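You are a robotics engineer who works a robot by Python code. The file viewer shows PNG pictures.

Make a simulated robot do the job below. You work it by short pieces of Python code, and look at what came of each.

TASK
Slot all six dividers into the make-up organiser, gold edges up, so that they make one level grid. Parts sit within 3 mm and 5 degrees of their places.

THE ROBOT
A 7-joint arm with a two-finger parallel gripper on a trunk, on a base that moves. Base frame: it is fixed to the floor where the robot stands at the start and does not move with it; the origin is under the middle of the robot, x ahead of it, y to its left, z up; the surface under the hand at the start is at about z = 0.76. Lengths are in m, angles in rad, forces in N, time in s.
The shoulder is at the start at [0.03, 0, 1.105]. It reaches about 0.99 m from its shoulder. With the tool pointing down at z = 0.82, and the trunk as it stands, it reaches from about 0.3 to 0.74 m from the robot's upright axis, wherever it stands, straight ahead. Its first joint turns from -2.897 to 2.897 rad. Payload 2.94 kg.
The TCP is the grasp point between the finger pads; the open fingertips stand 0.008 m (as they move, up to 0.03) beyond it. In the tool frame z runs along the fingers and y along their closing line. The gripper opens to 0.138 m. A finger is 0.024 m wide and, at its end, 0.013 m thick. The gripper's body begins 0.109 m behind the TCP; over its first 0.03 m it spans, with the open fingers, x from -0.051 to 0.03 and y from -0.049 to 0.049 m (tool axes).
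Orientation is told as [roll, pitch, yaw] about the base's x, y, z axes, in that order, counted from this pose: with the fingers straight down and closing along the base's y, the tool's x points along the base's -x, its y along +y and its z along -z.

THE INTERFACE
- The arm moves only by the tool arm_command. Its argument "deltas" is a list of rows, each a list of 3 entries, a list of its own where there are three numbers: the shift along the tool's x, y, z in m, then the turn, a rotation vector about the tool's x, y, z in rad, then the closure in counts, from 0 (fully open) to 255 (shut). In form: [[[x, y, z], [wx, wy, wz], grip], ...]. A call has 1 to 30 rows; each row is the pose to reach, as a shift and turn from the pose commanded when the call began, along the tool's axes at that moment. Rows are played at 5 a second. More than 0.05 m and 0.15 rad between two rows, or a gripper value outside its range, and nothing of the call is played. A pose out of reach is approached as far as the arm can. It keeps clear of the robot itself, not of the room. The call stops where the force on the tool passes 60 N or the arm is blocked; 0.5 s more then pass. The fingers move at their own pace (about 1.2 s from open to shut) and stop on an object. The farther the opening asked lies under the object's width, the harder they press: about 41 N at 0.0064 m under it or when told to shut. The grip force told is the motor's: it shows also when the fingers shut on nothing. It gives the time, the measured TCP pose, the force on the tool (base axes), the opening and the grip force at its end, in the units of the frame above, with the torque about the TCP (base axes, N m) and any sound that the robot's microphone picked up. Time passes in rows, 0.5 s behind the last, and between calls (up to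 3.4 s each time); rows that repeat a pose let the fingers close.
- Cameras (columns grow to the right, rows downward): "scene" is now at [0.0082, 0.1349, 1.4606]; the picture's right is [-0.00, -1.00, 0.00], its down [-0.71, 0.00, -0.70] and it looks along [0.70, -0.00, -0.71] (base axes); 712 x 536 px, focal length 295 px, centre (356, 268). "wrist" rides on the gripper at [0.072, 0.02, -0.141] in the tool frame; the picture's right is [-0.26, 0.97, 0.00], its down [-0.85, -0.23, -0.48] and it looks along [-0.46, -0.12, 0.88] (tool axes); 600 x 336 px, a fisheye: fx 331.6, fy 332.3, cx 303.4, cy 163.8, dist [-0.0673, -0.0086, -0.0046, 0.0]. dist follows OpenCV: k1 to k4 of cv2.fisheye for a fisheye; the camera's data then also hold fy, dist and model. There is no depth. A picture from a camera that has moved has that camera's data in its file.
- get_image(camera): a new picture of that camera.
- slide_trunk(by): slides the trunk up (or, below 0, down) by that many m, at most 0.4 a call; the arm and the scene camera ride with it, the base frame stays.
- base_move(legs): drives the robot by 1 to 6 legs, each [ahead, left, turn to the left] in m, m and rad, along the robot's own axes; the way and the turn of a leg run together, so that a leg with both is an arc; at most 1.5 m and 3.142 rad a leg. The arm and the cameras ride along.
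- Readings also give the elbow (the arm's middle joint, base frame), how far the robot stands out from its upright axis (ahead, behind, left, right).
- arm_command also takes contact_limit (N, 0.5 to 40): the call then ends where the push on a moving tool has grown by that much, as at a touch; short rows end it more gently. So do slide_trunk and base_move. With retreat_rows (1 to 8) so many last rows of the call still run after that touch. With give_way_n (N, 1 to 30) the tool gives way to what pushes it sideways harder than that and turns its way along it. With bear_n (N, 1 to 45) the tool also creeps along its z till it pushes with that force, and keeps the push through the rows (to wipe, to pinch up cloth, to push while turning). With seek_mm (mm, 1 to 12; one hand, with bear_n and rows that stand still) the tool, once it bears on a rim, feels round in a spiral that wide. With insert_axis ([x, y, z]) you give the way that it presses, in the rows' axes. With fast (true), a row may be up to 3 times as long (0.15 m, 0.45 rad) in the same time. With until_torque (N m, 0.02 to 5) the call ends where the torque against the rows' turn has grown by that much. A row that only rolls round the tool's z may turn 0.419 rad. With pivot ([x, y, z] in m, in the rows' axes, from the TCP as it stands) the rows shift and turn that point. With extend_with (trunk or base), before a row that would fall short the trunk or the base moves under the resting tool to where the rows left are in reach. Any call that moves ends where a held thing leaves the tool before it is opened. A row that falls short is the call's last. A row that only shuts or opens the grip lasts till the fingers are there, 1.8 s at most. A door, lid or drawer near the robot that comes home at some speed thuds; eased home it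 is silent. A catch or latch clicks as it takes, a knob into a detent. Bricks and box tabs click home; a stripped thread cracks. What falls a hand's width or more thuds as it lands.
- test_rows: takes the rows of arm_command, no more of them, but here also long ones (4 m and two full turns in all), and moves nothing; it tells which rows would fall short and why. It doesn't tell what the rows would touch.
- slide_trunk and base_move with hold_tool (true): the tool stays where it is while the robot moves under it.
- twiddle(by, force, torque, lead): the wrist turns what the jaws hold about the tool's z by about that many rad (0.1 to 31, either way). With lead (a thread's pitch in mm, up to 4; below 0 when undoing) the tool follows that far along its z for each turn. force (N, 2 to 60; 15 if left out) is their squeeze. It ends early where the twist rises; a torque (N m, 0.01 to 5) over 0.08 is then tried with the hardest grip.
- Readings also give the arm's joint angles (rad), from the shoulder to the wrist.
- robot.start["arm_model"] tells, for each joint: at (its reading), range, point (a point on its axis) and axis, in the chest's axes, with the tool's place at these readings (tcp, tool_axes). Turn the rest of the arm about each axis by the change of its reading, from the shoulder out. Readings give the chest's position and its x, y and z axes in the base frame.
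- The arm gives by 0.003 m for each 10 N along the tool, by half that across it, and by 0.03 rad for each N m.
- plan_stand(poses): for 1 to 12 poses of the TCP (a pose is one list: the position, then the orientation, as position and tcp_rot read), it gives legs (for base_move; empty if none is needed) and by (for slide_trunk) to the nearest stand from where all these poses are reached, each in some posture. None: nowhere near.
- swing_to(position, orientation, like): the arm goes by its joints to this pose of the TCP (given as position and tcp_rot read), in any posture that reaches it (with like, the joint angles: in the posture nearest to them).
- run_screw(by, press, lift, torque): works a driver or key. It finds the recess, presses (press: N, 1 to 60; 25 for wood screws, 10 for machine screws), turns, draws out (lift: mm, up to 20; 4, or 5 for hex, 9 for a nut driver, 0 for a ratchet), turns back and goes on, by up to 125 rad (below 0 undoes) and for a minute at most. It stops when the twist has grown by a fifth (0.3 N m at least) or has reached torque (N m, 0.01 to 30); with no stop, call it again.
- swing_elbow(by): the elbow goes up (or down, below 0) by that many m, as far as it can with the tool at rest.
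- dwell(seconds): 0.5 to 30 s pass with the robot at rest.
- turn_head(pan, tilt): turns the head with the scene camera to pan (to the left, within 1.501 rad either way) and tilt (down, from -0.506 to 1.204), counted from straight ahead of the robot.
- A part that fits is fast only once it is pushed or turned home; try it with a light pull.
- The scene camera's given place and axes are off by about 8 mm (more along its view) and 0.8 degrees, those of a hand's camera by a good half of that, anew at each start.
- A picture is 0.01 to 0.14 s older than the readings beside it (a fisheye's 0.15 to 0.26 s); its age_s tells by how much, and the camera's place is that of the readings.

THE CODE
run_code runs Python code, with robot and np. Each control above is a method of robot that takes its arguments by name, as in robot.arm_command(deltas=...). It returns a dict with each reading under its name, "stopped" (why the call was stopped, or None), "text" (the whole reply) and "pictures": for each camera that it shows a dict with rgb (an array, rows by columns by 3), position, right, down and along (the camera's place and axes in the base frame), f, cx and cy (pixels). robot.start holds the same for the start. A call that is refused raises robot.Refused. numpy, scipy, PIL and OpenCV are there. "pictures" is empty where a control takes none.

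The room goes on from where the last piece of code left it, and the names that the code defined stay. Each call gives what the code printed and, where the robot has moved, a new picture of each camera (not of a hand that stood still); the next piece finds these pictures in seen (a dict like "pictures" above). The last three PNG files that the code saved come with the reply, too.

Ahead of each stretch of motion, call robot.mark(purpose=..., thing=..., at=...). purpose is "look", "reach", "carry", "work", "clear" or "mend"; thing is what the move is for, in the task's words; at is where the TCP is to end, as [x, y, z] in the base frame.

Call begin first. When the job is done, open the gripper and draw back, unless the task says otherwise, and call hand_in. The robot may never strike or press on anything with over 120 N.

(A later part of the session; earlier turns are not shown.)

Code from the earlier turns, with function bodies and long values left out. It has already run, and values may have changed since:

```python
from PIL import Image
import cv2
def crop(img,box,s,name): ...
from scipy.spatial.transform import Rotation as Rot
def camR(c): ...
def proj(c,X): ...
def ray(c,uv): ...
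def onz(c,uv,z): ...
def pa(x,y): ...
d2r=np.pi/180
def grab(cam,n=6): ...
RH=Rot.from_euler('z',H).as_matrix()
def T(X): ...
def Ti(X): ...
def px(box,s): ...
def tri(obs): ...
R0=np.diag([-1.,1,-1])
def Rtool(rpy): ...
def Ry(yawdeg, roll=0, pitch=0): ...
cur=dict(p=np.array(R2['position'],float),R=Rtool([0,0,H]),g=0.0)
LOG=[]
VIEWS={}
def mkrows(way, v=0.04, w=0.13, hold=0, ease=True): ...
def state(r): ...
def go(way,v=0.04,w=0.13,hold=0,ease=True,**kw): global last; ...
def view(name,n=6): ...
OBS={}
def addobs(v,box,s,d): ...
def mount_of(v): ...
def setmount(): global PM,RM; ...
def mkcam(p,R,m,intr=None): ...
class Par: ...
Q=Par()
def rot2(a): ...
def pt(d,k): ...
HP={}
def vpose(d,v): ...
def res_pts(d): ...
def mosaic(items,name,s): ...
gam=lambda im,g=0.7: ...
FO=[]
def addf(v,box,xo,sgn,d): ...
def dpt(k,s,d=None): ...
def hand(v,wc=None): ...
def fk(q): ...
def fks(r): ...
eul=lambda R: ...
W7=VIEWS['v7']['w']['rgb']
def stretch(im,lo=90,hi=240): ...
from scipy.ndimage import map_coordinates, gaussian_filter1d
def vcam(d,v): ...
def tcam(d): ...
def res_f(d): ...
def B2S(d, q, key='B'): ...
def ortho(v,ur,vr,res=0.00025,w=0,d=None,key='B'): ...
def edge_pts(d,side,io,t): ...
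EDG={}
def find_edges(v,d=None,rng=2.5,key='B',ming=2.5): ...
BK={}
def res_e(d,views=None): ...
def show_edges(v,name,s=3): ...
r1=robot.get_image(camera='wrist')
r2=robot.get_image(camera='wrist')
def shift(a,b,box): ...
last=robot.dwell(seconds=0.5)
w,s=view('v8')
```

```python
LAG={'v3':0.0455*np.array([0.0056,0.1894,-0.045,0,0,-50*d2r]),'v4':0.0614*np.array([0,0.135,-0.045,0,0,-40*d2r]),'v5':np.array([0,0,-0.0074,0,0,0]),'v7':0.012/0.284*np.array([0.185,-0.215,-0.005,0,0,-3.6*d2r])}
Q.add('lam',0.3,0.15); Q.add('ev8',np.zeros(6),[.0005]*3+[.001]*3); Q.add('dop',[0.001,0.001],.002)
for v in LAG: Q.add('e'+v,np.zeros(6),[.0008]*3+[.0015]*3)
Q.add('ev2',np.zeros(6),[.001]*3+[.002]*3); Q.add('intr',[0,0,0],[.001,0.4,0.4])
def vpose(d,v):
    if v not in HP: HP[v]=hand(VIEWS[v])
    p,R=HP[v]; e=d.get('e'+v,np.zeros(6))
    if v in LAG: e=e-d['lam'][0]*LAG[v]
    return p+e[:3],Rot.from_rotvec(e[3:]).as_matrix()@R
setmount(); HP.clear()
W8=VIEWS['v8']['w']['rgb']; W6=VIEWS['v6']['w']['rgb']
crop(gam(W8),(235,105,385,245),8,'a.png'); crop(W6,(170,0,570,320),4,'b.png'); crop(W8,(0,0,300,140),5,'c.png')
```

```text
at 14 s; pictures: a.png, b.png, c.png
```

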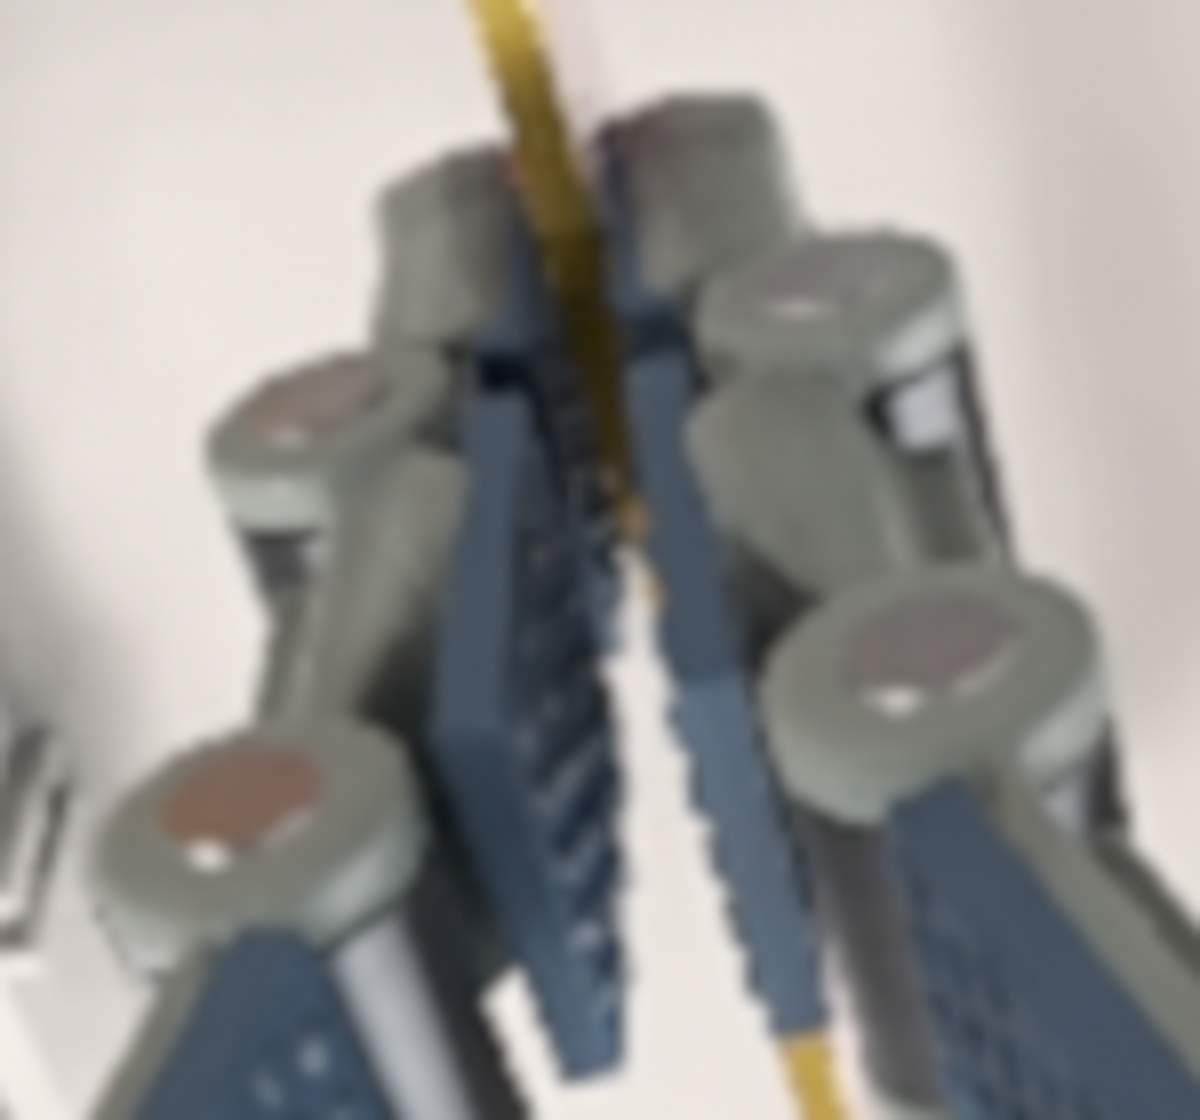

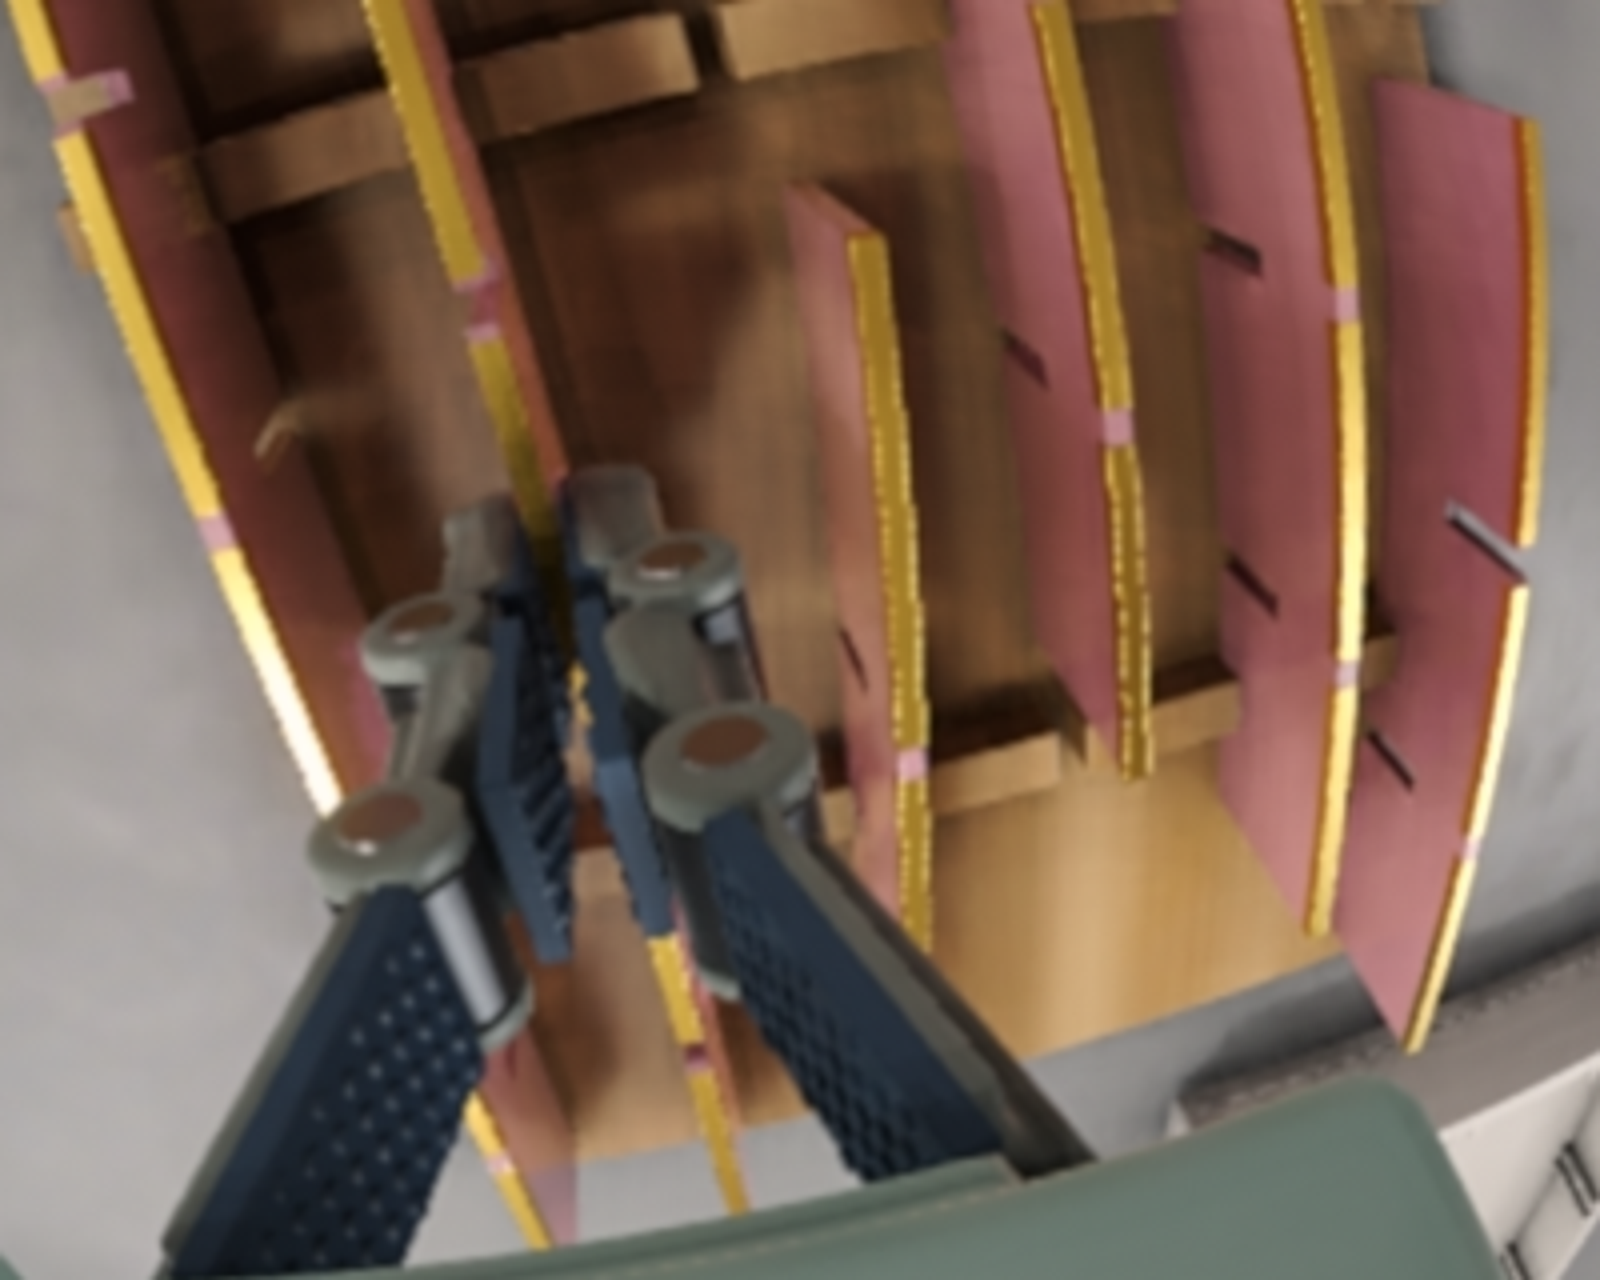

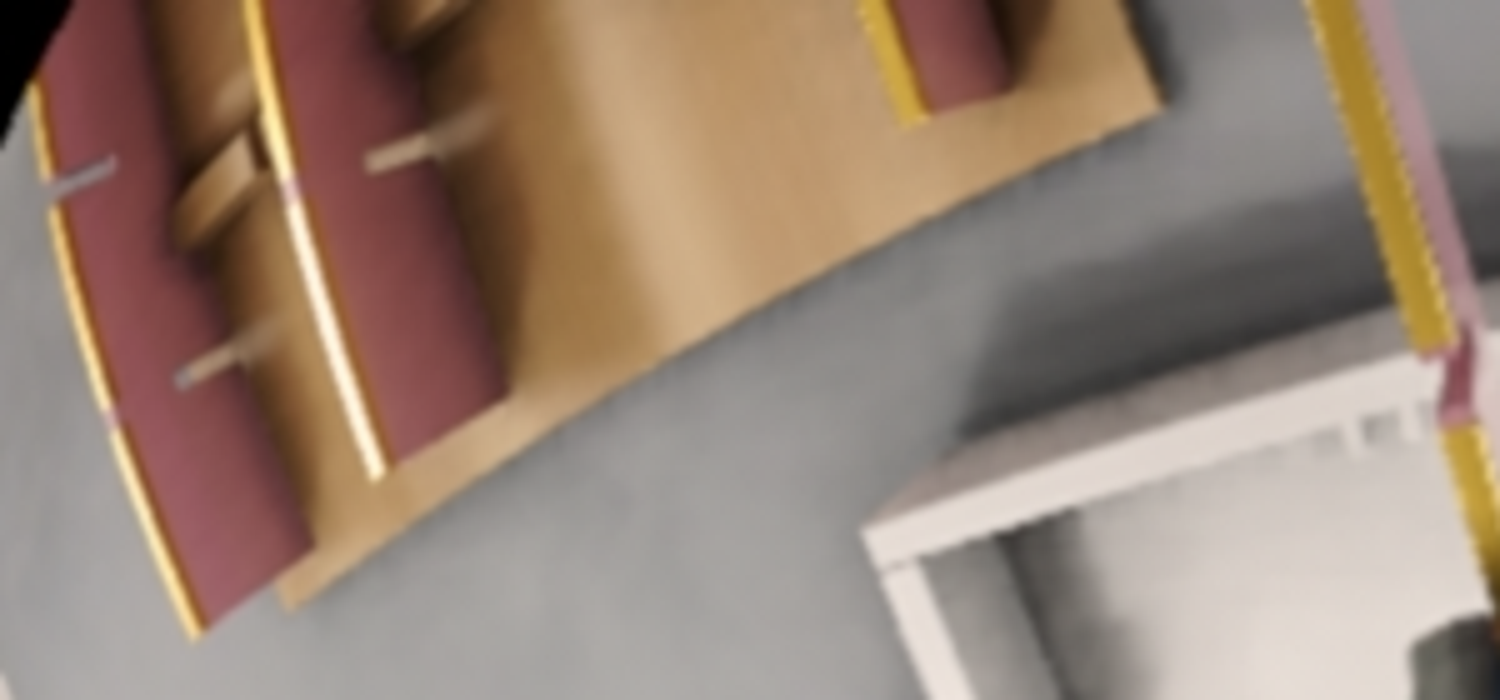

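```python
addobs('v6',(170,0),4,{'L1.1':(56,108),'L1.2':(215,532),'L1.4':(499,1165),'S1.0':(866,236),'S1.1':(911,764),'S2.2':(1117,426),'S2.3':(1136,778),'S3.1':(1345,303),'S3.2':(1346,673),'S3.3':(1318,935),'S4.0':(1531,121),'S4.1':(1523,566),'S4.2':(1471,848),'S4.3':(1413,1052)})
addobs('v8',(0,0),5,{'L1.3':(49,195),'L1.4':(112,419),'L1.5':(198,638),'S1.2':(290,192),'S1.3':(376,479),'S4.3':(913,126),'B.nl':(862,532)})
for k in [('v7','L1.5'),('v7','S1.3'),('v7','B.fl'),('v4','B.fl')]: OBS.pop(k)
f=px((235,105),8)
for sg,k,p in [(-1,'h1',(311,398)),(-1,'h2',(243,797)),(1,'h1',(822,273)),(1,'h2',(929,643)),(-1,'E',(622,1070)),(1,'E',(778,1040))]: FO.append(('v8',sg,k,np.array(f(*p))))
Q.add('fdz',[0.0198,0.0215,0.021],.02); Q.add('dop',[0.001,0.001,0],[.003,.003,.001])
def res_f(d):
    c=tcam(d); out=[]
    for v,sg,k,uv in FO:
        q=d['f'+k] if k!='B' else d['fA']*[-1,1,1]; j={'v2':-1,'v3':0,'v4':1,'v8':2}[v]
        X=[q[0],sg*((VIEWS[v]['r']['opening']+(d['dop'][j] if j>=0 else 0))/2+q[1]),q[2]+(d['fdz'][j] if j>=0 else 0)]
        out.append((proj(c,X)[0]-uv)/0.5)
    return np.concatenate(out)
o=Q.solve(lambda d:np.r_[res_pts(d),res_f(d),res_e(d)],loss='soft_l1')
for it in range(2):
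    for v in ('v2','v3','v4','v6','v8'): find_edges(v)
    EDG.pop('v5',None); EDG.pop('v7',None)
    o=Q.solve(lambda d:np.r_[res_pts(d),res_f(d),res_e(d)],loss='soft_l1')
def report(keys):
    for k in keys: print(k,Q.v[k],Q.sd.get(k))
report(['m','intr','lam','dop','fdz','fA','zt','sL','sS','B','Bs','Bt','ebias']+['e'+v for v in VIEWS])
for v in EDG:
    c=vcam(Q.v,v); print(v,[(s+io,len(K),round(float(np.mean(((proj(c,B2S(Q.v,edge_pts(Q.v,s,io,K[:,0])))-K[:,1:3])*K[:,3:5]).sum(1))),2)) for s,io,K in EDG[v]])
rr=res_pts(Q.v).reshape(-1,2)*.5; print('rms',rr.std(),res_f(Q.v).std()*.5)
Image.fromarray(stretch(ortho('v8',(-0.115,0.115),(-0.12,0.175),0.0002),60,240)).save('a.png')
```

```text
m [ 0.0038 -0.0022 -0.0055 -0.     -0.0096 -0.001 ] [0.0006 0.0002 0.0015 0.0016 0.0016 0.0013]
intr [-0.0003  0.1953  0.0084] [0.0007 0.3845 0.3097]
lam [0.2817] [0.0403]
dop [ 0.0006  0.0009 -0.0004] [0.0005 0.0007 0.0008]
fdz [0.0195 0.0211 0.0188] [0.0003 0.0003 0.0003]
fA [ 0.0115 -0.0005  0.0083] [0.0001 0.0004 0.001 ]
zt [0.812] [0.0015]
sL [0.0544 0.1145 0.1842 0.244  0.3183] [0.0005 0.0006 0.0006 0.0007 0.001 ]
sS [0.0772 0.1391 0.1984] [0.0003 0.0004 0.0005]
B [ 0.6153 -0.0721 -0.0823  0.8016] [0.0006 0.0009 0.0013 0.0015]
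Bs [0.2155 0.3352] [0.0006 0.0009]
Bt [0.0072] [0.0001]
ebias [0.3195] [0.0414]
ev2 [-0.0004 -0.0027 -0.0009  0.0004 -0.0017 -0.    ] [0.0007 0.0009 0.0007 0.0013 0.0016 0.001 ]
ev3 [-0.0011 -0.0005  0.0012  0.0003 -0.0002  0.0006] [0.0005 0.0005 0.0007 0.0013 0.0013 0.0014]
ev4 [ 0.0006  0.001  -0.0007  0.0044  0.0011 -0.0045] [0.0004 0.0006 0.0006 0.0019 0.0014 0.0018]
ev5 [ 0.     -0.001   0.0005 -0.0007  0.0001  0.0015] [0.0004 0.0005 0.0005 0.0015 0.0013 0.0012]
ev6 [ 0.     -0.0003  0.0002 -0.0005 -0.0007 -0.0002] [0.0004 0.0005 0.0004 0.001  0.0011 0.0008]
ev7 [-0.0005  0.0012  0.0003  0.0002  0.0003 -0.0001] [0.0007 0.0007 0.0008 0.0015 0.0015 0.0015]
ev8 [ 0.0004  0.0004 -0.0003  0.0003  0.0002 -0.0002] [0.0005 0.0005 0.0005 0.0009 0.001  0.0008]
v2 [('no', 72, -0.26), ('ni', 54, -0.25), ('fo', 78, -0.31), ('fi', 60, -0.36), ('lo', 48, -0.35), ('li', 37, -0.41), ('ro', 30, -0.22), ('ri', 23, -0.16)]
v3 [('no', 75, -0.26), ('ni', 54, -0.2), ('fo', 6, -0.31), ('fi', 5, -0.47), ('lo', 14, -0.09), ('li', 16, -0.15)]
v4 [('no', 5, -0.36), ('ni', 10, -0.29), ('fo', 45, -0.41), ('fi', 31, -0.4), ('lo', 48, -0.22), ('li', 36, 0.02)]
v6 [('fo', 45, -0.5), ('fi', 31, -0.93), ('lo', 32, -0.28), ('li', 23, -0.29)]
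v8 [('no', 37, -0.27), ('ni', 29, -0.19), ('fo', 71, -0.45), ('fi', 44, -0.63), ('lo', 43, -0.36), ('li', 33, -0.36)]
rms 0.3541768345526961 0.335998593942407
at 14 s; pictures: a.png
```

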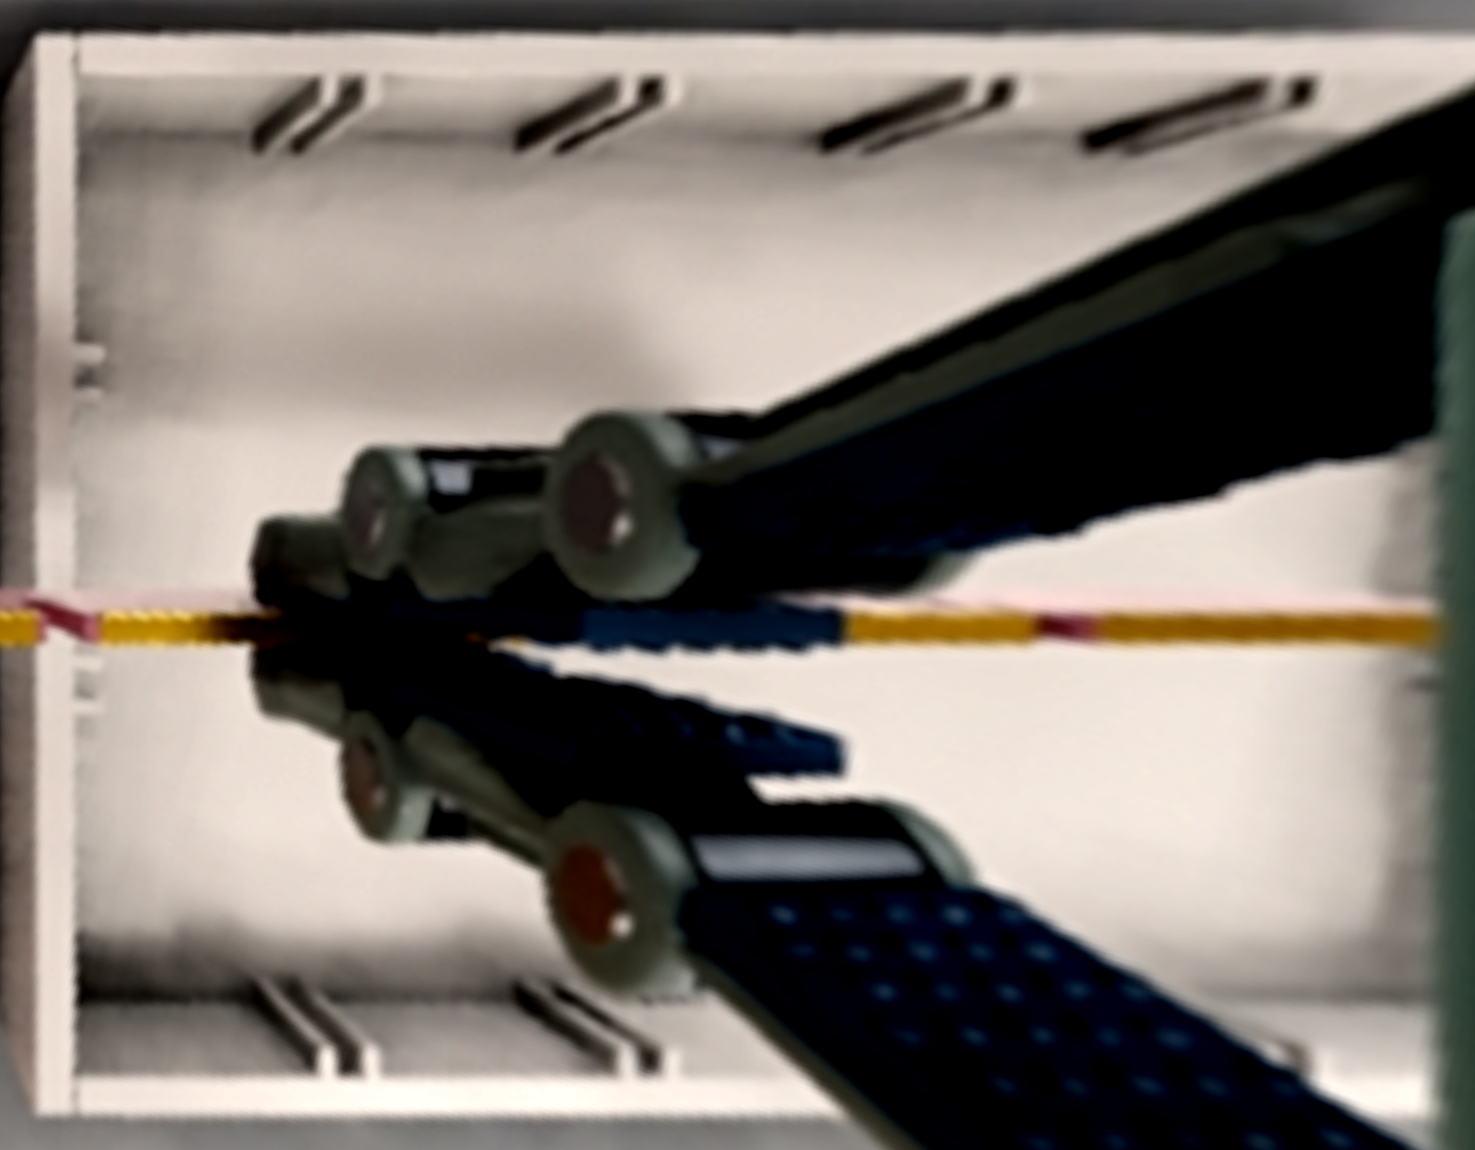

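```python
GV=np.array([0.105,0.045,-0.025,-0.085]); GU=np.array([-0.0223,0.0402])
def ortho_tool(img,z,xr=(-0.17,0.09),yr=(-0.012,0.012),res=0.0002,d=None):
    d=d or Q.v; xs=np.arange(xr[1],xr[0],-res); ys=np.arange(yr[1],yr[0],-res); Y,X=np.meshgrid(ys,xs,indexing='ij')
    uv=proj(tcam(d),np.c_[X.ravel(),Y.ravel(),np.full(X.size,z)]).astype(np.float32)
    return cv2.remap(img,uv[:,0].reshape(X.shape),uv[:,1].reshape(X.shape),cv2.INTER_CUBIC),xs,ys
def gold_meas(img,z,xr=(-0.17,0.09),verbose=True):
    im,xs,ys=ortho_tool(img,z,xr,res=0.0001); im=im.astype(float)
    g=(im[...,1]-im[...,2])/(im[...,1]+25)   # goldness
    out=[]
    for x0 in np.arange(xr[1]-0.003,xr[0],-0.004):
        m=abs(xs-x0)<0.0015; pr=g[:,m].mean(1); br=im[:,m,1].mean(1); c=abs(ys)<0.005; j=np.where(c)[0][np.argmax(pr[c])]
        if pr[j]<0.4 or br[j]<90: continue
        pb=(im[:,m,1]-im[:,m,2]).mean(1); 
        e=[]
        for sg in(-1,1):
            k=j
            while 0<k<len(ys)-1 and pb[k]>0.5*(pb[j]+pb[np.clip(j+sg*45,0,len(ys)-1)]): k+=sg
            e.append(ys[k])
        out.append((x0,(e[0]+e[1])/2,e[0]-e[1]))
    out=np.array(out)
    # along-axis: gaps in the gold
    ok=abs(out[:,2]-np.median(out[:,2]))<0.0007; pf=np.polyfit(out[ok,0],out[ok,1],1)
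    rows=np.round((ys[0]-np.polyval(pf,xs))/0.0001).astype(int)
    al=np.mean([(im[...,1]-im[...,2])[rows+k,np.arange(len(xs))] for k in range(-8,9,2)],0)
    from scipy.signal import find_peaks
    gr=gaussian_filter1d(al,5,order=1); pk=find_peaks(abs(gr),height=2.0)[0]
    if verbose: print('line: y0 %.2f mm, slope %.2f deg, width %.2f, n %d, x %.3f..%.3f, rms %.2f'%(pf[1]*1e3,np.degrees(pf[0]),np.median(out[:,2])*1e3,ok.sum(),out[ok,0].min(),out[ok,0].max(),1e3*np.std(out[ok,1]-np.polyval(pf,out[ok,0]))),'edges',[(round(xs[k]*1e3,1),'+' if gr[k]>0 else '-') for k in pk])
    return pf,out
p,R=vpose(Q.v,'v6')
for s_ in np.r_[0,Q.v['sL']]: print(R.T@(dpt('L2',s_)-p))
for v in ('v6','v7','v8'): gold_meas(VIEWS[v]['w']['rgb'],0.0097)
Image.fromarray(np.vstack([ortho_tool(VIEWS[v]['w']['rgb'],0.0097)[0] for v in ('v6','v8')]+[ortho_tool(W8,0.057,(-0.17,0.09))[0]])).save('a.png')
```

```text
[ 0.1571 -0.0016  0.0086]
[ 0.1027 -0.0012  0.0088]
[ 0.0426 -0.0007  0.009 ]
[-0.0271 -0.0002  0.0092]
[-0.0869  0.0003  0.0094]
[-0.1612  0.0009  0.0097]
line: y0 -0.12 mm, slope -0.09 deg, width 4.40, n 28, x -0.133..0.079, rms 0.05 edges [(np.float64(82.6), '+'), (np.float64(46.8), '-'), (np.float64(38.3), '+'), (np.float64(-58.5), '+'), (np.float64(-83.4), '-'), (np.float64(-91.4), '+')]
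line: y0 -0.13 mm, slope 0.04 deg, width 3.70, n 27, x -0.133..0.079, rms 0.06 edges [(np.float64(82.6), '+'), (np.float64(46.8), '-'), (np.float64(38.3), '+'), (np.float64(-58.7), '+'), (np.float64(-83.2), '-'), (np.float64(-91.6), '+')]
line: y0 -0.12 mm, slope 0.04 deg, width 3.70, n 28, x -0.133..0.079, rms 0.06 edges [(np.float64(82.6), '+'), (np.float64(46.8), '-'), (np.float64(38.3), '+'), (np.float64(-58.7), '+'), (np.float64(-83.1), '-'), (np.float64(-91.6), '+')]
at 14 s; pictures: a.png
```

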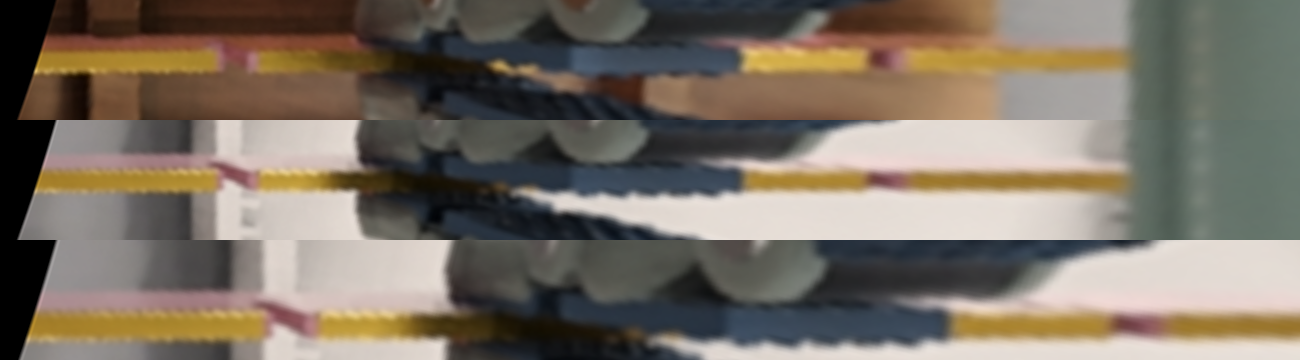

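```python
def Rz(a): return Rot.from_euler('z',a).as_matrix()
def target(held,u,v,flipdir,zb,d=None,key='B'):
    # hand pose (stand frame) that puts the held divider's middle at box (u,v), its bottom zb above the rim; flipdir: angle of tool -x in the box frame
    d=d or Q.v
    Rd=Rz(d[key][2]+flipdir)@R0                      # divider frame (like a tool frame)
    Rh=Rot.from_rotvec([held.get('roll',0),held['pitch'],held['yaw']]).as_matrix()  # divider frame in tool frame
    R=Rd@Rh.T; top=B2S(d,[u,v,zb+HD],key)[0]
    return top-R@np.array([held['x'],held['y'],held['z']]),R
HD=0.048
held=dict(x=-0.0024,y=-0.0001,z=0.0095,pitch=0.0035,yaw=0.0005)
p,R=target(held,GU[1],0,-np.pi/2,0.007); print(p,eul(R))
print('ends z',[(p+R@(np.array([held['x'],held['y'],held['z']])+Rot.from_rotvec([0,held['pitch'],held['yaw']]).apply([s_,0,0])))[2] for s_ in(.16,-.16)],'pitch check',Rot.from_rotvec([0,held['pitch'],0]).apply([-.16,0,0]))
go([(Ti(p+[0.0005,0.012,0.012]),RH@R,255),(Ti(p+[0.0005,0,0]),RH@R,255)],v=0.03,hold=3); w,s=view('v9')
crop(w['rgb'],(100,0,520,336),3,'a.png')
```

```text
[ 0.6556 -0.073   0.8661] [ -0.0001  -0.2005 -94.6894]
ends z [np.float64(0.8565921629271163), np.float64(0.8565921629271163)] pitch check [-0.16    0.      0.0006]
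10 rows stand pos [ 0.656  -0.0723  0.8663] rpy(deg) [  0.23  -0.52 -94.77] F [-0.1215  0.485  -1.4   ] M [0.0009 0.0538 0.02  ] open 0.0041 gf 38.6 stop None t 16.5
v9 mount [ 0.0726  0.0177 -0.1394] [-0.3437 -0.4518  1.7909]
at 17 s; pictures: scene, wrist, a.png
```

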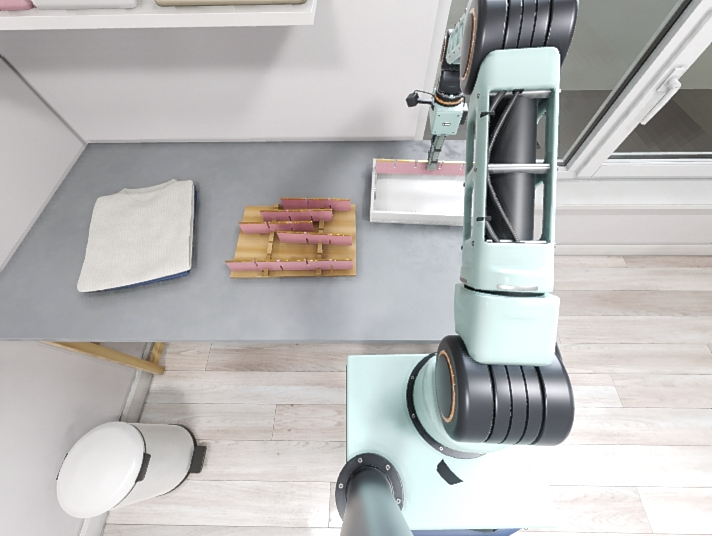

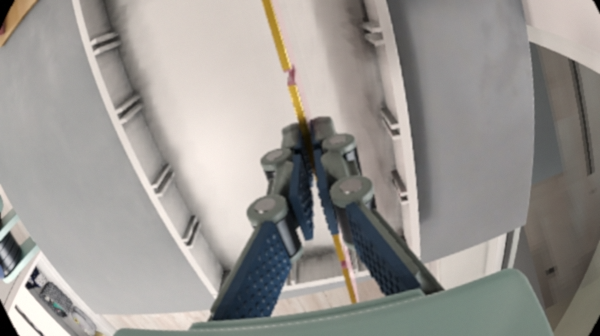

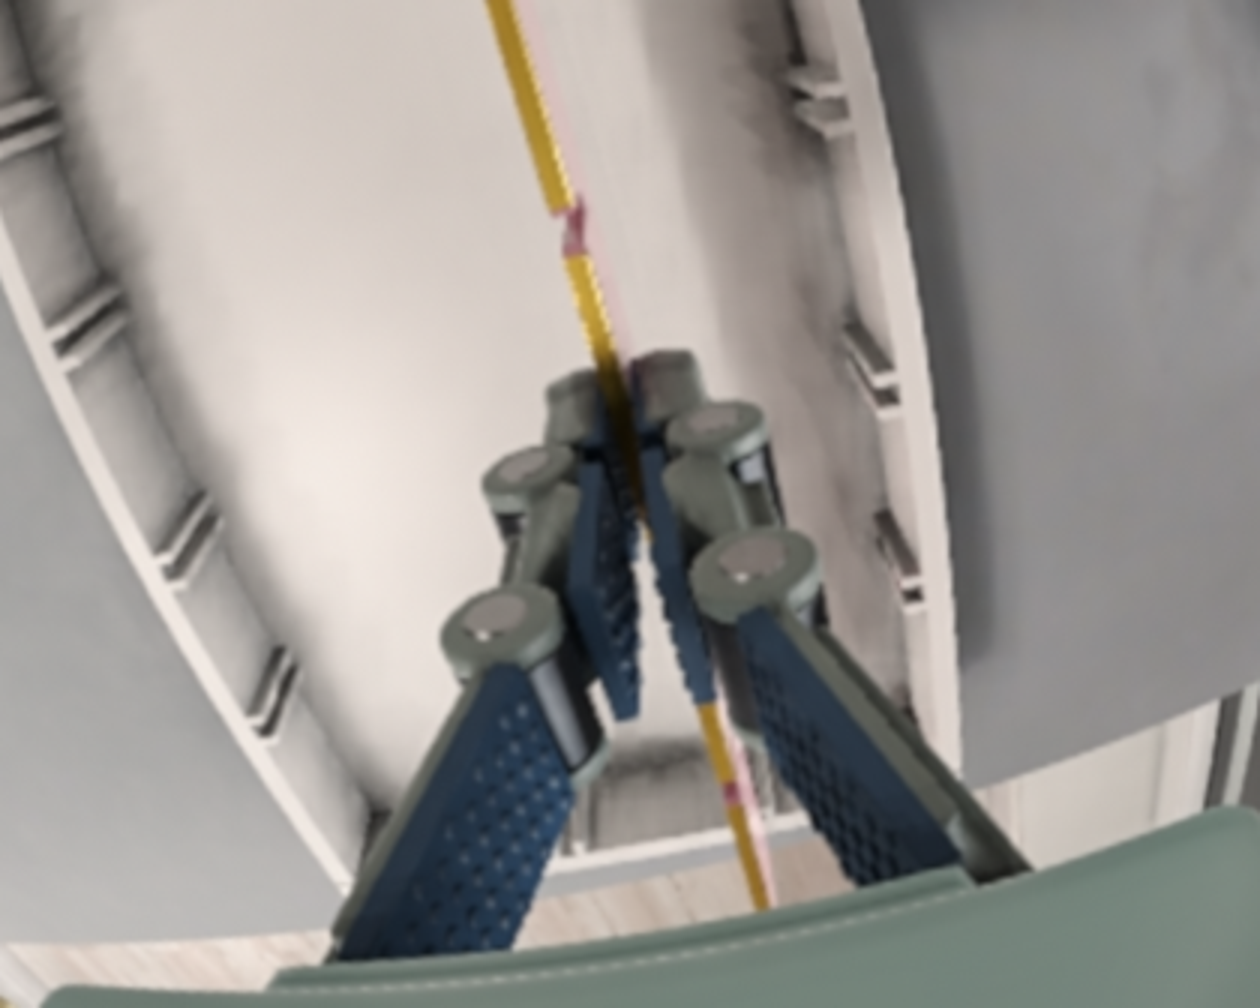

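```python
Q.add('GV',GV,.0006); Q.add('GU',GU,.0006)
RIB={}
def rib_pt(d,side,t,dep=0.0028):
    a,b=d['Bs']/2-d['Bt'][0]-dep; t=np.atleast_1d(t)
    if side in 'nf': return np.c_[np.full(len(t),a if side=='f' else -a),t,0*t]
    return np.c_[t,np.full(len(t),b if side=='l' else -b),0*t]
def find_ribs(v,d=None,skip=()):
    d=d or Q.v; key=BK.get(v,'B'); c=vcam(d,v); im=VIEWS[v]['w']['rgb'].astype(float); out=[]
    for side in 'nflr':
        for i,G in enumerate(d['GV'] if side in 'nf' else d['GU']):
            if (side,i) in skip: continue
            t=G+np.arange(-0.007,0.00701,0.0001); cols=[]
            for dep in (0.0018,0.0028,0.0038):
                uv=proj(c,B2S(d,rib_pt(d,side,t,dep),key)); cols.append(np.stack([map_coordinates(im[...,k],uv[:,::-1].T,order=3,mode='constant') for k in range(3)],1))
            col=np.mean(cols,0); pr=col.mean(1)
            if uv.min()<3 or uv[:,0].max()>596 or uv[:,1].max()>332 or (col[:,1]-col[:,0]).max()>4 or (col[:,2]-col[:,0]).max()>10 or (col[:,0]-col[:,1]).max()>26 or (col[:,1]-col[:,2]).max()>22: continue
            j=45+np.argmin(pr[45:96]); a=np.argmax(pr[:j]); b=j+np.argmax(pr[j:])
            if min(pr[a],pr[b])-pr[j]<25 or min(pr[a],pr[b])<160: continue
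            ea=j
            while pr[ea]<(pr[a]+pr[j])/2: ea-=1
            eb=j
            while pr[eb]<(pr[b]+pr[j])/2: eb+=1
            tc=(t[ea]+t[eb])/2; u0,u1=proj(c,B2S(d,rib_pt(d,side,[tc,tc+0.001]),key)); w0=proj(c,B2S(d,rib_pt(d,side,tc,0.0038),key))[0]-u0
            nr=np.array([-w0[1],w0[0]]); nr/=np.linalg.norm(nr)
            out.append((side,i,u0,nr,t[eb]-t[ea],tc-G))
    RIB[v]=out; return out
def res_r(d,views=None):
    out=[]
    for v in (views or RIB):
        c=vcam(d,v)
        for side,i,u0,nr,_,_ in RIB[v]:
            out.append((proj(c,B2S(d,rib_pt(d,side,(d['GV'] if side in 'nf' else d['GU'])[i]),BK.get(v,'B')))[0]-u0)@nr/0.25)
    return np.array(out)
def res_all(d): return np.r_[res_pts(d),res_f(d),res_e(d),res_r(d)]
Q.add('ev9',np.zeros(6),[.0006]*3+[.0012]*3); setmount(); HP.clear()
for it in range(2):
    find_edges('v9',rng=3.5 if it==0 else 2.5)
    for v in ('v8','v9'): find_ribs(v)
    o=Q.solve(res_all,loss='soft_l1')
report(['m','intr','zt','sL','B','Bs','Bt','GV','GU','ev8','ev9'])
def showfit(v):
    c=vcam(Q.v,v); key=BK.get(v,'B')
    print(v,[(s+io,len(K),round(float(np.mean(((proj(c,B2S(Q.v,edge_pts(Q.v,s,io,K[:,0]),key))-K[:,1:3])*K[:,3:5]).sum(1))),2)) for s,io,K in EDG[v]])
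    print([(s+str(i),round(float(w_*1e3),1),round(float(e*1e3),2)) for s,i,_,_,w_,e in find_ribs(v)])
showfit('v8');showfit('v9')
def S2B(d,X,key='B'):
    X=np.atleast_2d(X); return np.c_[(X[:,:2]-d[key][:2])@rot2(d[key][2]),X[:,2]-d[key][3]]
def corners(held,p,R,half,key='B'):
    Rh=Rot.from_rotvec([held.get('roll',0),held['pitch'],held['yaw']]).as_matrix(); o=np.array([held['x'],held['y'],held['z']])
    return S2B(Q.v,[p+R@(o+Rh@np.array(q)) for q in[(half,0,HD),(-half,0,HD),(half,0,0),(-half,0,0)]],key)*1e3
gold_meas(VIEWS['v9']['w']['rgb'],0.0095)
p,R=vpose(Q.v,'v9'); print(p,eul(R)); print(corners(held,p,R,0.1592)); print('inner half',(Q.v['Bs']/2-Q.v['Bt'])*1e3)
im=ortho('v9',(-0.04,0.07),(-0.18,-0.11),0.0001,w=0.0)
Image.fromarray(im).save('a.png')
```

```text
m [ 0.0039 -0.002  -0.0055  0.0001 -0.0098 -0.0007] [0.0005 0.0002 0.0015 0.0014 0.0014 0.0012]
intr [-0.0002  0.1862  0.0417] [0.0007 0.3536 0.3036]
zt [0.812] [0.0015]
sL [0.0544 0.1145 0.1841 0.2438 0.3181] [0.0005 0.0005 0.0005 0.0006 0.0009]
B [ 0.6152 -0.0717 -0.0825  0.8016] [0.0004 0.0007 0.0011 0.0015]
Bs [0.2155 0.3351] [0.0004 0.0006]
Bt [0.0073] [0.0001]
GV [ 0.1048  0.045  -0.0251 -0.0851] [0.0003 0.0002 0.0002 0.0003]
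GU [-0.0222  0.0399] [0.0002 0.0002]
ev8 [ 0.0004  0.0006 -0.0004  0.0005  0.0007 -0.0001] [0.0004 0.0004 0.0004 0.001  0.0011 0.0007]
ev9 [-0.0001 -0.0003  0.0001 -0.0003  0.0001  0.0001] [0.0004 0.0005 0.0004 0.001  0.001  0.0008]
v8 [('no', 37, -0.18), ('ni', 29, -0.11), ('fo', 71, -0.38), ('fi', 44, -0.53), ('lo', 43, -0.26), ('li', 33, -0.24)]
[('n0', 5.0, 0.3), ('n1', 4.7, 0.05), ('f0', 5.0, -0.1), ('f1', 4.8, -0.1), ('f2', 4.7, -0.15), ('f3', 4.7, -0.15), ('l0', 5.6, 0.0), ('l1', 4.6, 0.0)]
v9 [('no', 76, -0.24), ('ni', 57, -0.22), ('fo', 55, -0.39), ('fi', 37, -0.5), ('ro', 18, -0.15), ('ri', 12, -0.14)]
[('n0', 4.7, -0.05), ('n1', 5.0, 0.0), ('n2', 5.3, 0.05), ('n3', 4.8, -0.1), ('f2', 5.1, -0.05), ('f3', 4.8, 0.1)]
line: y0 -0.10 mm, slope 0.07 deg, width 3.90, n 28, x -0.129..0.079, rms 0.05 edges [(np.float64(82.5), '+'), (np.float64(46.8), '-'), (np.float64(38.4), '+'), (np.float64(-58.7), '+'), (np.float64(-82.8), '-'), (np.float64(-91.2), '+')]
[ 0.6555 -0.073   0.8658] [  0.2048  -0.4573 -94.6785]
[[  40.3109  158.5224    6.0658]
 [  40.4294 -159.8744    7.4919]
 [  40.1391  158.7373   54.065 ]
 [  40.2576 -159.6595   55.4911]]
inner half [100.4373 160.238 ]
at 17 s; pictures: a.png
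```

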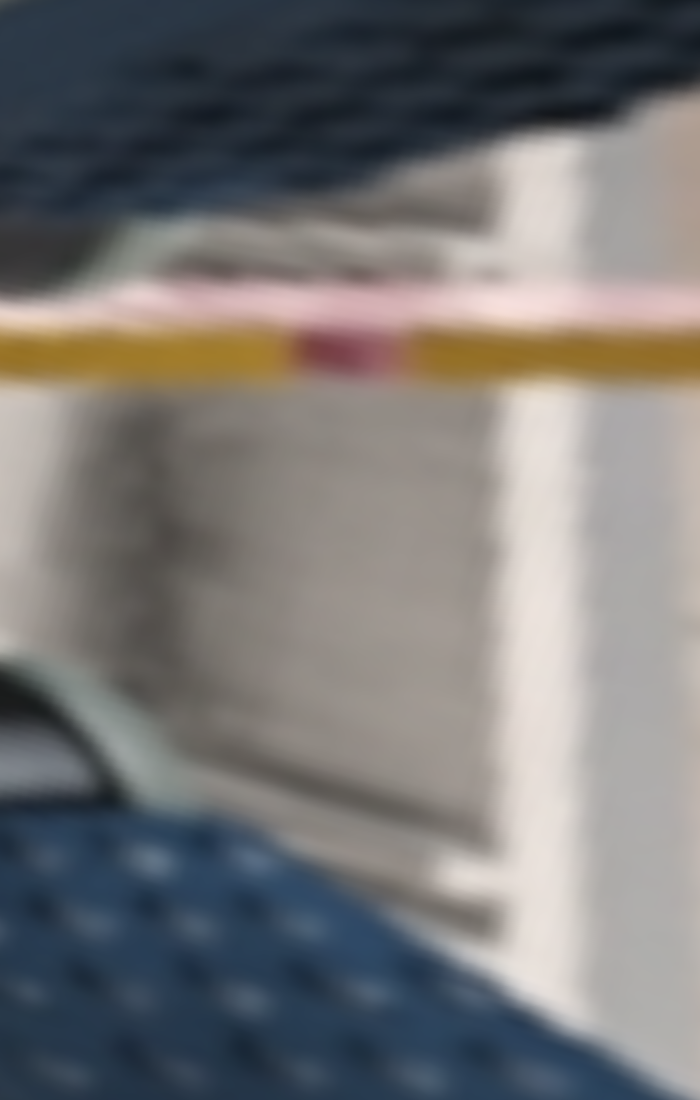

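```python
def bvec(du,dv,dz,key='B'): return RH@np.r_[rot2(Q.v[key][2])@[du,dv],dz]
p0=cur['p'].copy(); c1=bvec(-0.0004,0.0005,0)
robot.mark(purpose='carry',thing='dark long divider',at=(p0+c1+[0,0,-0.044]).tolist())
go([(p0+c1+[0,0,-0.003],cur['R'],255),(p0+c1+[0,0,-0.046],cur['R'],255)],v=0.004,ease=False,hold=2,contact_limit=5); w,s=view('v10')
crop(w['rgb'],(100,0,520,336),3,'a.png')
```

```text
t: 19.8
position: [0.9161, -0.0213, 0.8232]
tcp_rot: [0.004, -0.006, -1.255]
ft_force: [-0.6, 0.0, -0.5]
mean force: [-1.96, 0.58, 4.83]
moment: [-0.1, 0.0, -0.05]
opening: 0.0041
finger_force: 38.5
joint angles: [0.058, 1.011, -0.103, 1.173, 0.103, 0.958, 1.482]
elbow: [0.6149, -0.0904, 1.2677]
joints allow a turn about the tool's z of: [1.92, -5.061]
trunk travel left (down, up): [-0.325, 0.128]
robot x, y, heading: [0.2827, -0.2064, 0.398]
stands out: [0.705, 0.283, 0.283, 0.283]
chest position: [0.2846, -0.2085, 1.1039]
chest axes: [[0.9218, 0.3876, 0.0001], [-0.3876, 0.9218, 0.0], [-0.0001, 0.0, 1.0]]
head pan, tilt: [-0.002, 1.052]
stopped in row 14: the force on the tool changed by as much as was asked; the commanded pose now lies on the row's line, as far along as the tool got
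14 rows stand pos [ 0.6553 -0.0726  0.8232] rpy(deg) [  0.23  -0.34 -94.71] F [-0.5531  0.2325 -0.5   ] M [-0.0922  0.0388 -0.05  ] open 0.0041 gf 38.5 stop stopped in row 14: the force on the tool changed by as much as was asked; the commanded pose now lies on the row's line, as far along as the tool got t 19.8
v10 mount [ 0.0726  0.0194 -0.1402] [-0.3436 -0.4514  1.7934]
at 20 s; pictures: scene, wrist, a.png
```

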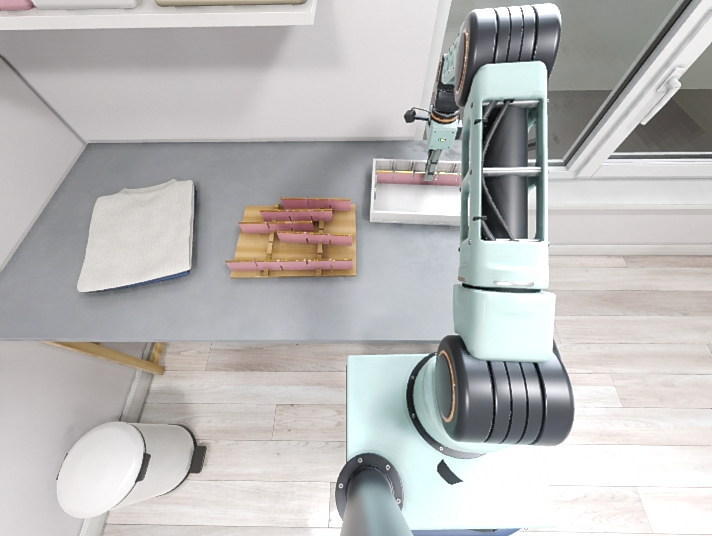

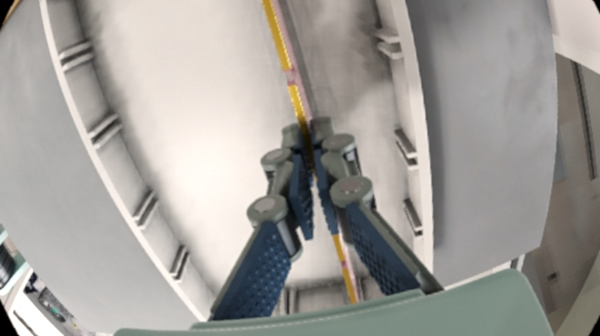

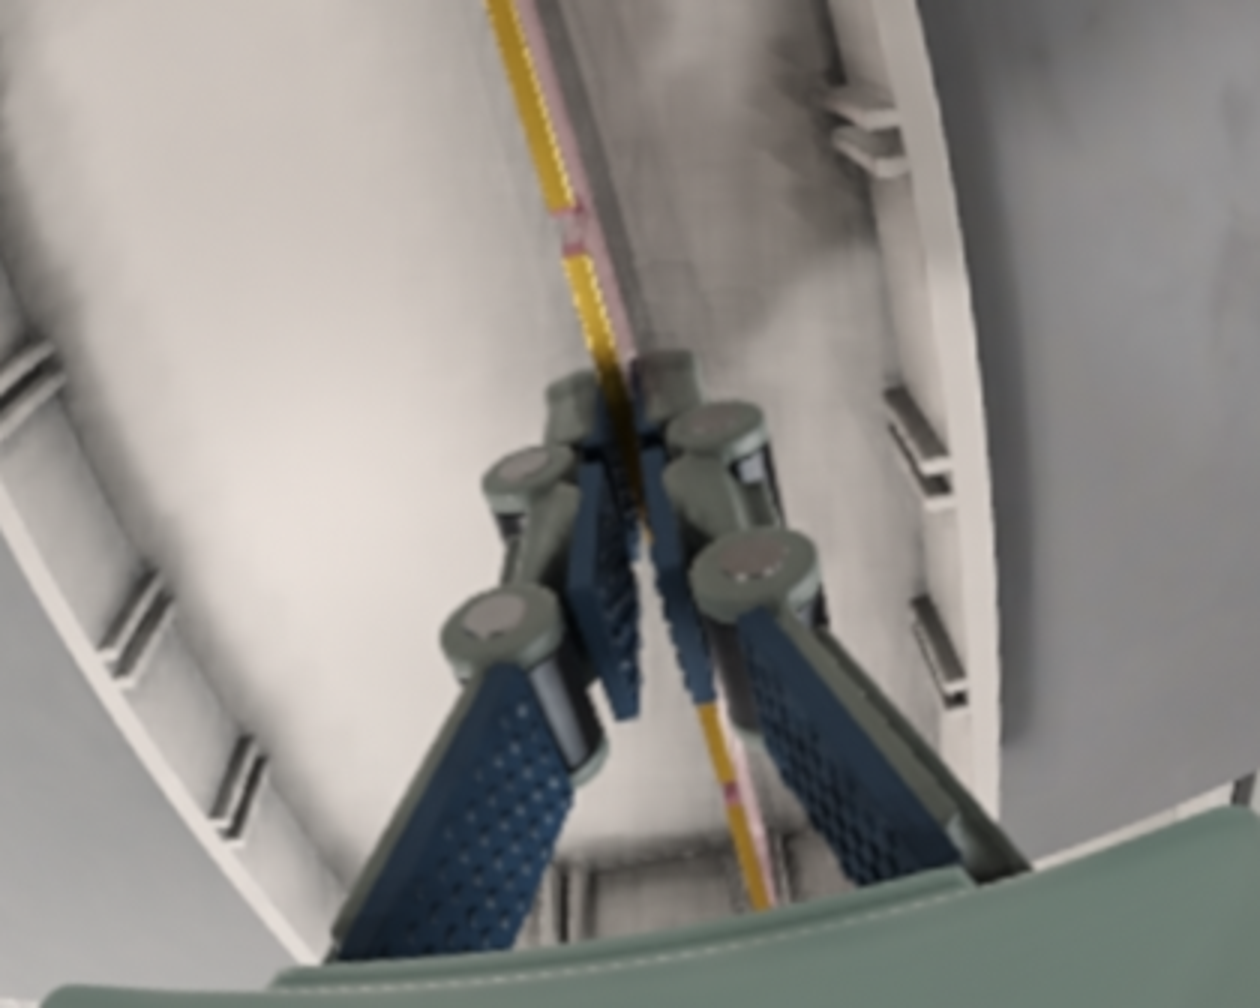

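```python
def fitview(v,held=None,half=None,skip=(),sig=None):
    # pose of the hand relative to the organiser from this one picture (the rest of the model stays)
    Q.add('e'+v,np.zeros(6),sig or [.002,.002,.0008,.0012,.0012,.004])
    for it in range(3):
        find_edges(v,rng=3.5 if it==0 else 2.5); find_ribs(v,skip=skip)
        Q.solve(lambda d:np.r_[res_e(d,[v]),res_r(d,[v])],keys=['e'+v],loss='soft_l1')
    print('e',Q.v['e'+v]*1e3,'sd',Q.sd['e'+v]*1e3); showfit(v)
    p,R=vpose(Q.v,v); print(p,eul(R))
    if held: C=corners(held,p,R,half); print(C); return C
gold_meas(VIEWS['v10']['w']['rgb'],0.0095)
fitview('v10',held,0.1592)
for k in ('S1','S2','S3','S4','L1'): print(k,Q.v[k],dpt(k,0.105))
```

```text
line: y0 -0.08 mm, slope 0.10 deg, width 4.10, n 28, x -0.129..0.079, rms 0.07 edges [(np.float64(82.5), '+'), (np.float64(46.8), '-'), (np.float64(38.4), '+'), (np.float64(-58.6), '+'), (np.float64(-82.7), '-')]
e [-0.0525  0.5646  0.5343  0.2782  0.3824 -0.3126] sd [0.0806 0.1167 0.1048 0.6806 0.9994 0.5517]
v10 [('no', 75, -0.24), ('ni', 56, -0.22), ('fo', 50, -0.38), ('fi', 28, -0.48)]
[('n0', 4.9, -0.05), ('n1', 4.9, -0.05), ('n2', 4.9, -0.05), ('n3', 4.8, 0.1), ('f2', 5.2, 0.0), ('f3', 4.9, 0.15)]
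[ 0.6557 -0.0725  0.8235] [  0.2095  -0.2436 -94.7122]
[[  40.5535  159.2653  -35.6515]
 [  40.485  -159.1346  -35.4125]
 [  40.3779  159.3014   12.3482]
 [  40.3094 -159.0985   12.5871]]
S1 [ 0.4568  0.3547 -1.6587] [0.4475 0.2501 0.812 ]
S2 [ 0.4875  0.4614 -1.5771] [0.4868 0.3564 0.812 ]
S3 [ 0.527   0.41   -1.5711] [0.527 0.305 0.812]
S4 [ 0.5723  0.3574 -1.6223] [0.5669 0.2525 0.812 ]
L1 [ 0.3683  0.4734 -1.5773] [0.3676 0.3684 0.812 ]
at 20 s; pictures: none, as the robot has not moved
```

```python
_,Rcmd=target(held,0.0402,0,-np.pi/2,0.007,d=dict(Q.v,B=np.array([0.6153,-0.0721,-0.0823,0.8016])))
cur.update(p=np.r_[(p0+c1)[:2],0.8235],R=RH@Rcmd)
def go(way,v=0.04,w=0.13,hold=0,ease=True,**kw):
    global last
    rows=mkrows(way,v,w,hold,ease)
    r=robot.arm_command(deltas=rows,**kw); last=r; LOG.append(r)
    if r['stopped'] is None and not any(k in kw for k in('bear_n','give_way_n')):
        cur.update(p=np.asarray(way[-1][0],float),R=way[-1][1],g=way[-1][2])
    elif 'contact_limit' in kw and r['stopped'] and 'changed by as much' in r['stopped']:
        Pp=np.array([cur['p']]+[cur['p']+cur['R']@np.array(x[0]) for x in rows]); best=None
        for i in range(len(rows)):
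            dv=Pp[i+1]-Pp[i]; t=np.clip((np.array(r['position'])-Pp[i])@dv/(dv@dv+1e-12),0,1); q=Pp[i]+t*dv; e=np.linalg.norm(q-r['position'])
            if best is None or e<best[0]: best=(e,q,i)
        cur.update(p=best[1],R=cur['R']@Rot.from_rotvec(rows[best[2]][1]).as_matrix(),g=way[-1][2])
    else:
        cur.update(p=np.array(r['position'],float),R=Rtool(r['tcp_rot']),g=way[-1][2]); print(r['text'])
    print(len(rows),'rows',state(r),'meanF',np.array(r['mean force'])@RH if 'mean force' in r else '')
    for ln in r['text'].split('\n'):
        if 'sound' in ln or 'short' in ln: print(ln)
    return r
OP=214
robot.mark(purpose='clear',thing='dark long divider',at=(cur['p']+[0,0,0.04]).tolist())
go([(cur['p'],cur['R'],OP)])
g=dpt('S4',0.105); g[2]=0.8225; yw=np.degrees(Q.v['S4'][2]); off=np.array([0.0008,0.0004,0.0005])
robot.mark(purpose='reach',thing='short divider with one slot up (rearmost)',at=Ti(g).tolist())
p0=T(cur['p'])
go([(Ti(p0+[0,0,0.036]),cur['R'],OP),(Ti(p0+[-0.008,0.03,0.058]),Ry(-94.5),OP),(Ti(g+off+[0.006,-0.025,0.058]),Ry(yw),OP),(Ti(g+off+[0,0,0.036]),Ry(yw),OP),(Ti(g+off),Ry(yw),OP)],v=0.032,hold=2); w,s=view('v11')
crop(w['rgb'],(100,0,520,336),3,'a.png')
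```

```text
1 rows stand pos [ 0.6553 -0.0725  0.8232] rpy(deg) [  0.23  -0.34 -94.71] F [-0.1697 -0.1456  0.5   ] M [ 0.0233  0.0553 -0.02  ] open 0.0218 gf 0.1 stop None t 20.4 meanF [-0.1188 -0.1019 -0.13  ]
17 rows stand pos [0.5666 0.2522 0.8226] rpy(deg) [  0.23   0.   -92.99] F [ 0.0869  0.7228 -0.3   ] M [ 0.0053 -0.0131 -0.01  ] open 0.0218 gf 0.1 stop None t 24.0 meanF [ 0.083  -0.0349 -0.41  ]
v11 mount [ 0.0744  0.0193 -0.1396] [-0.3484 -0.4562  1.7933]
at 24 s; pictures: scene, wrist, a.png
```

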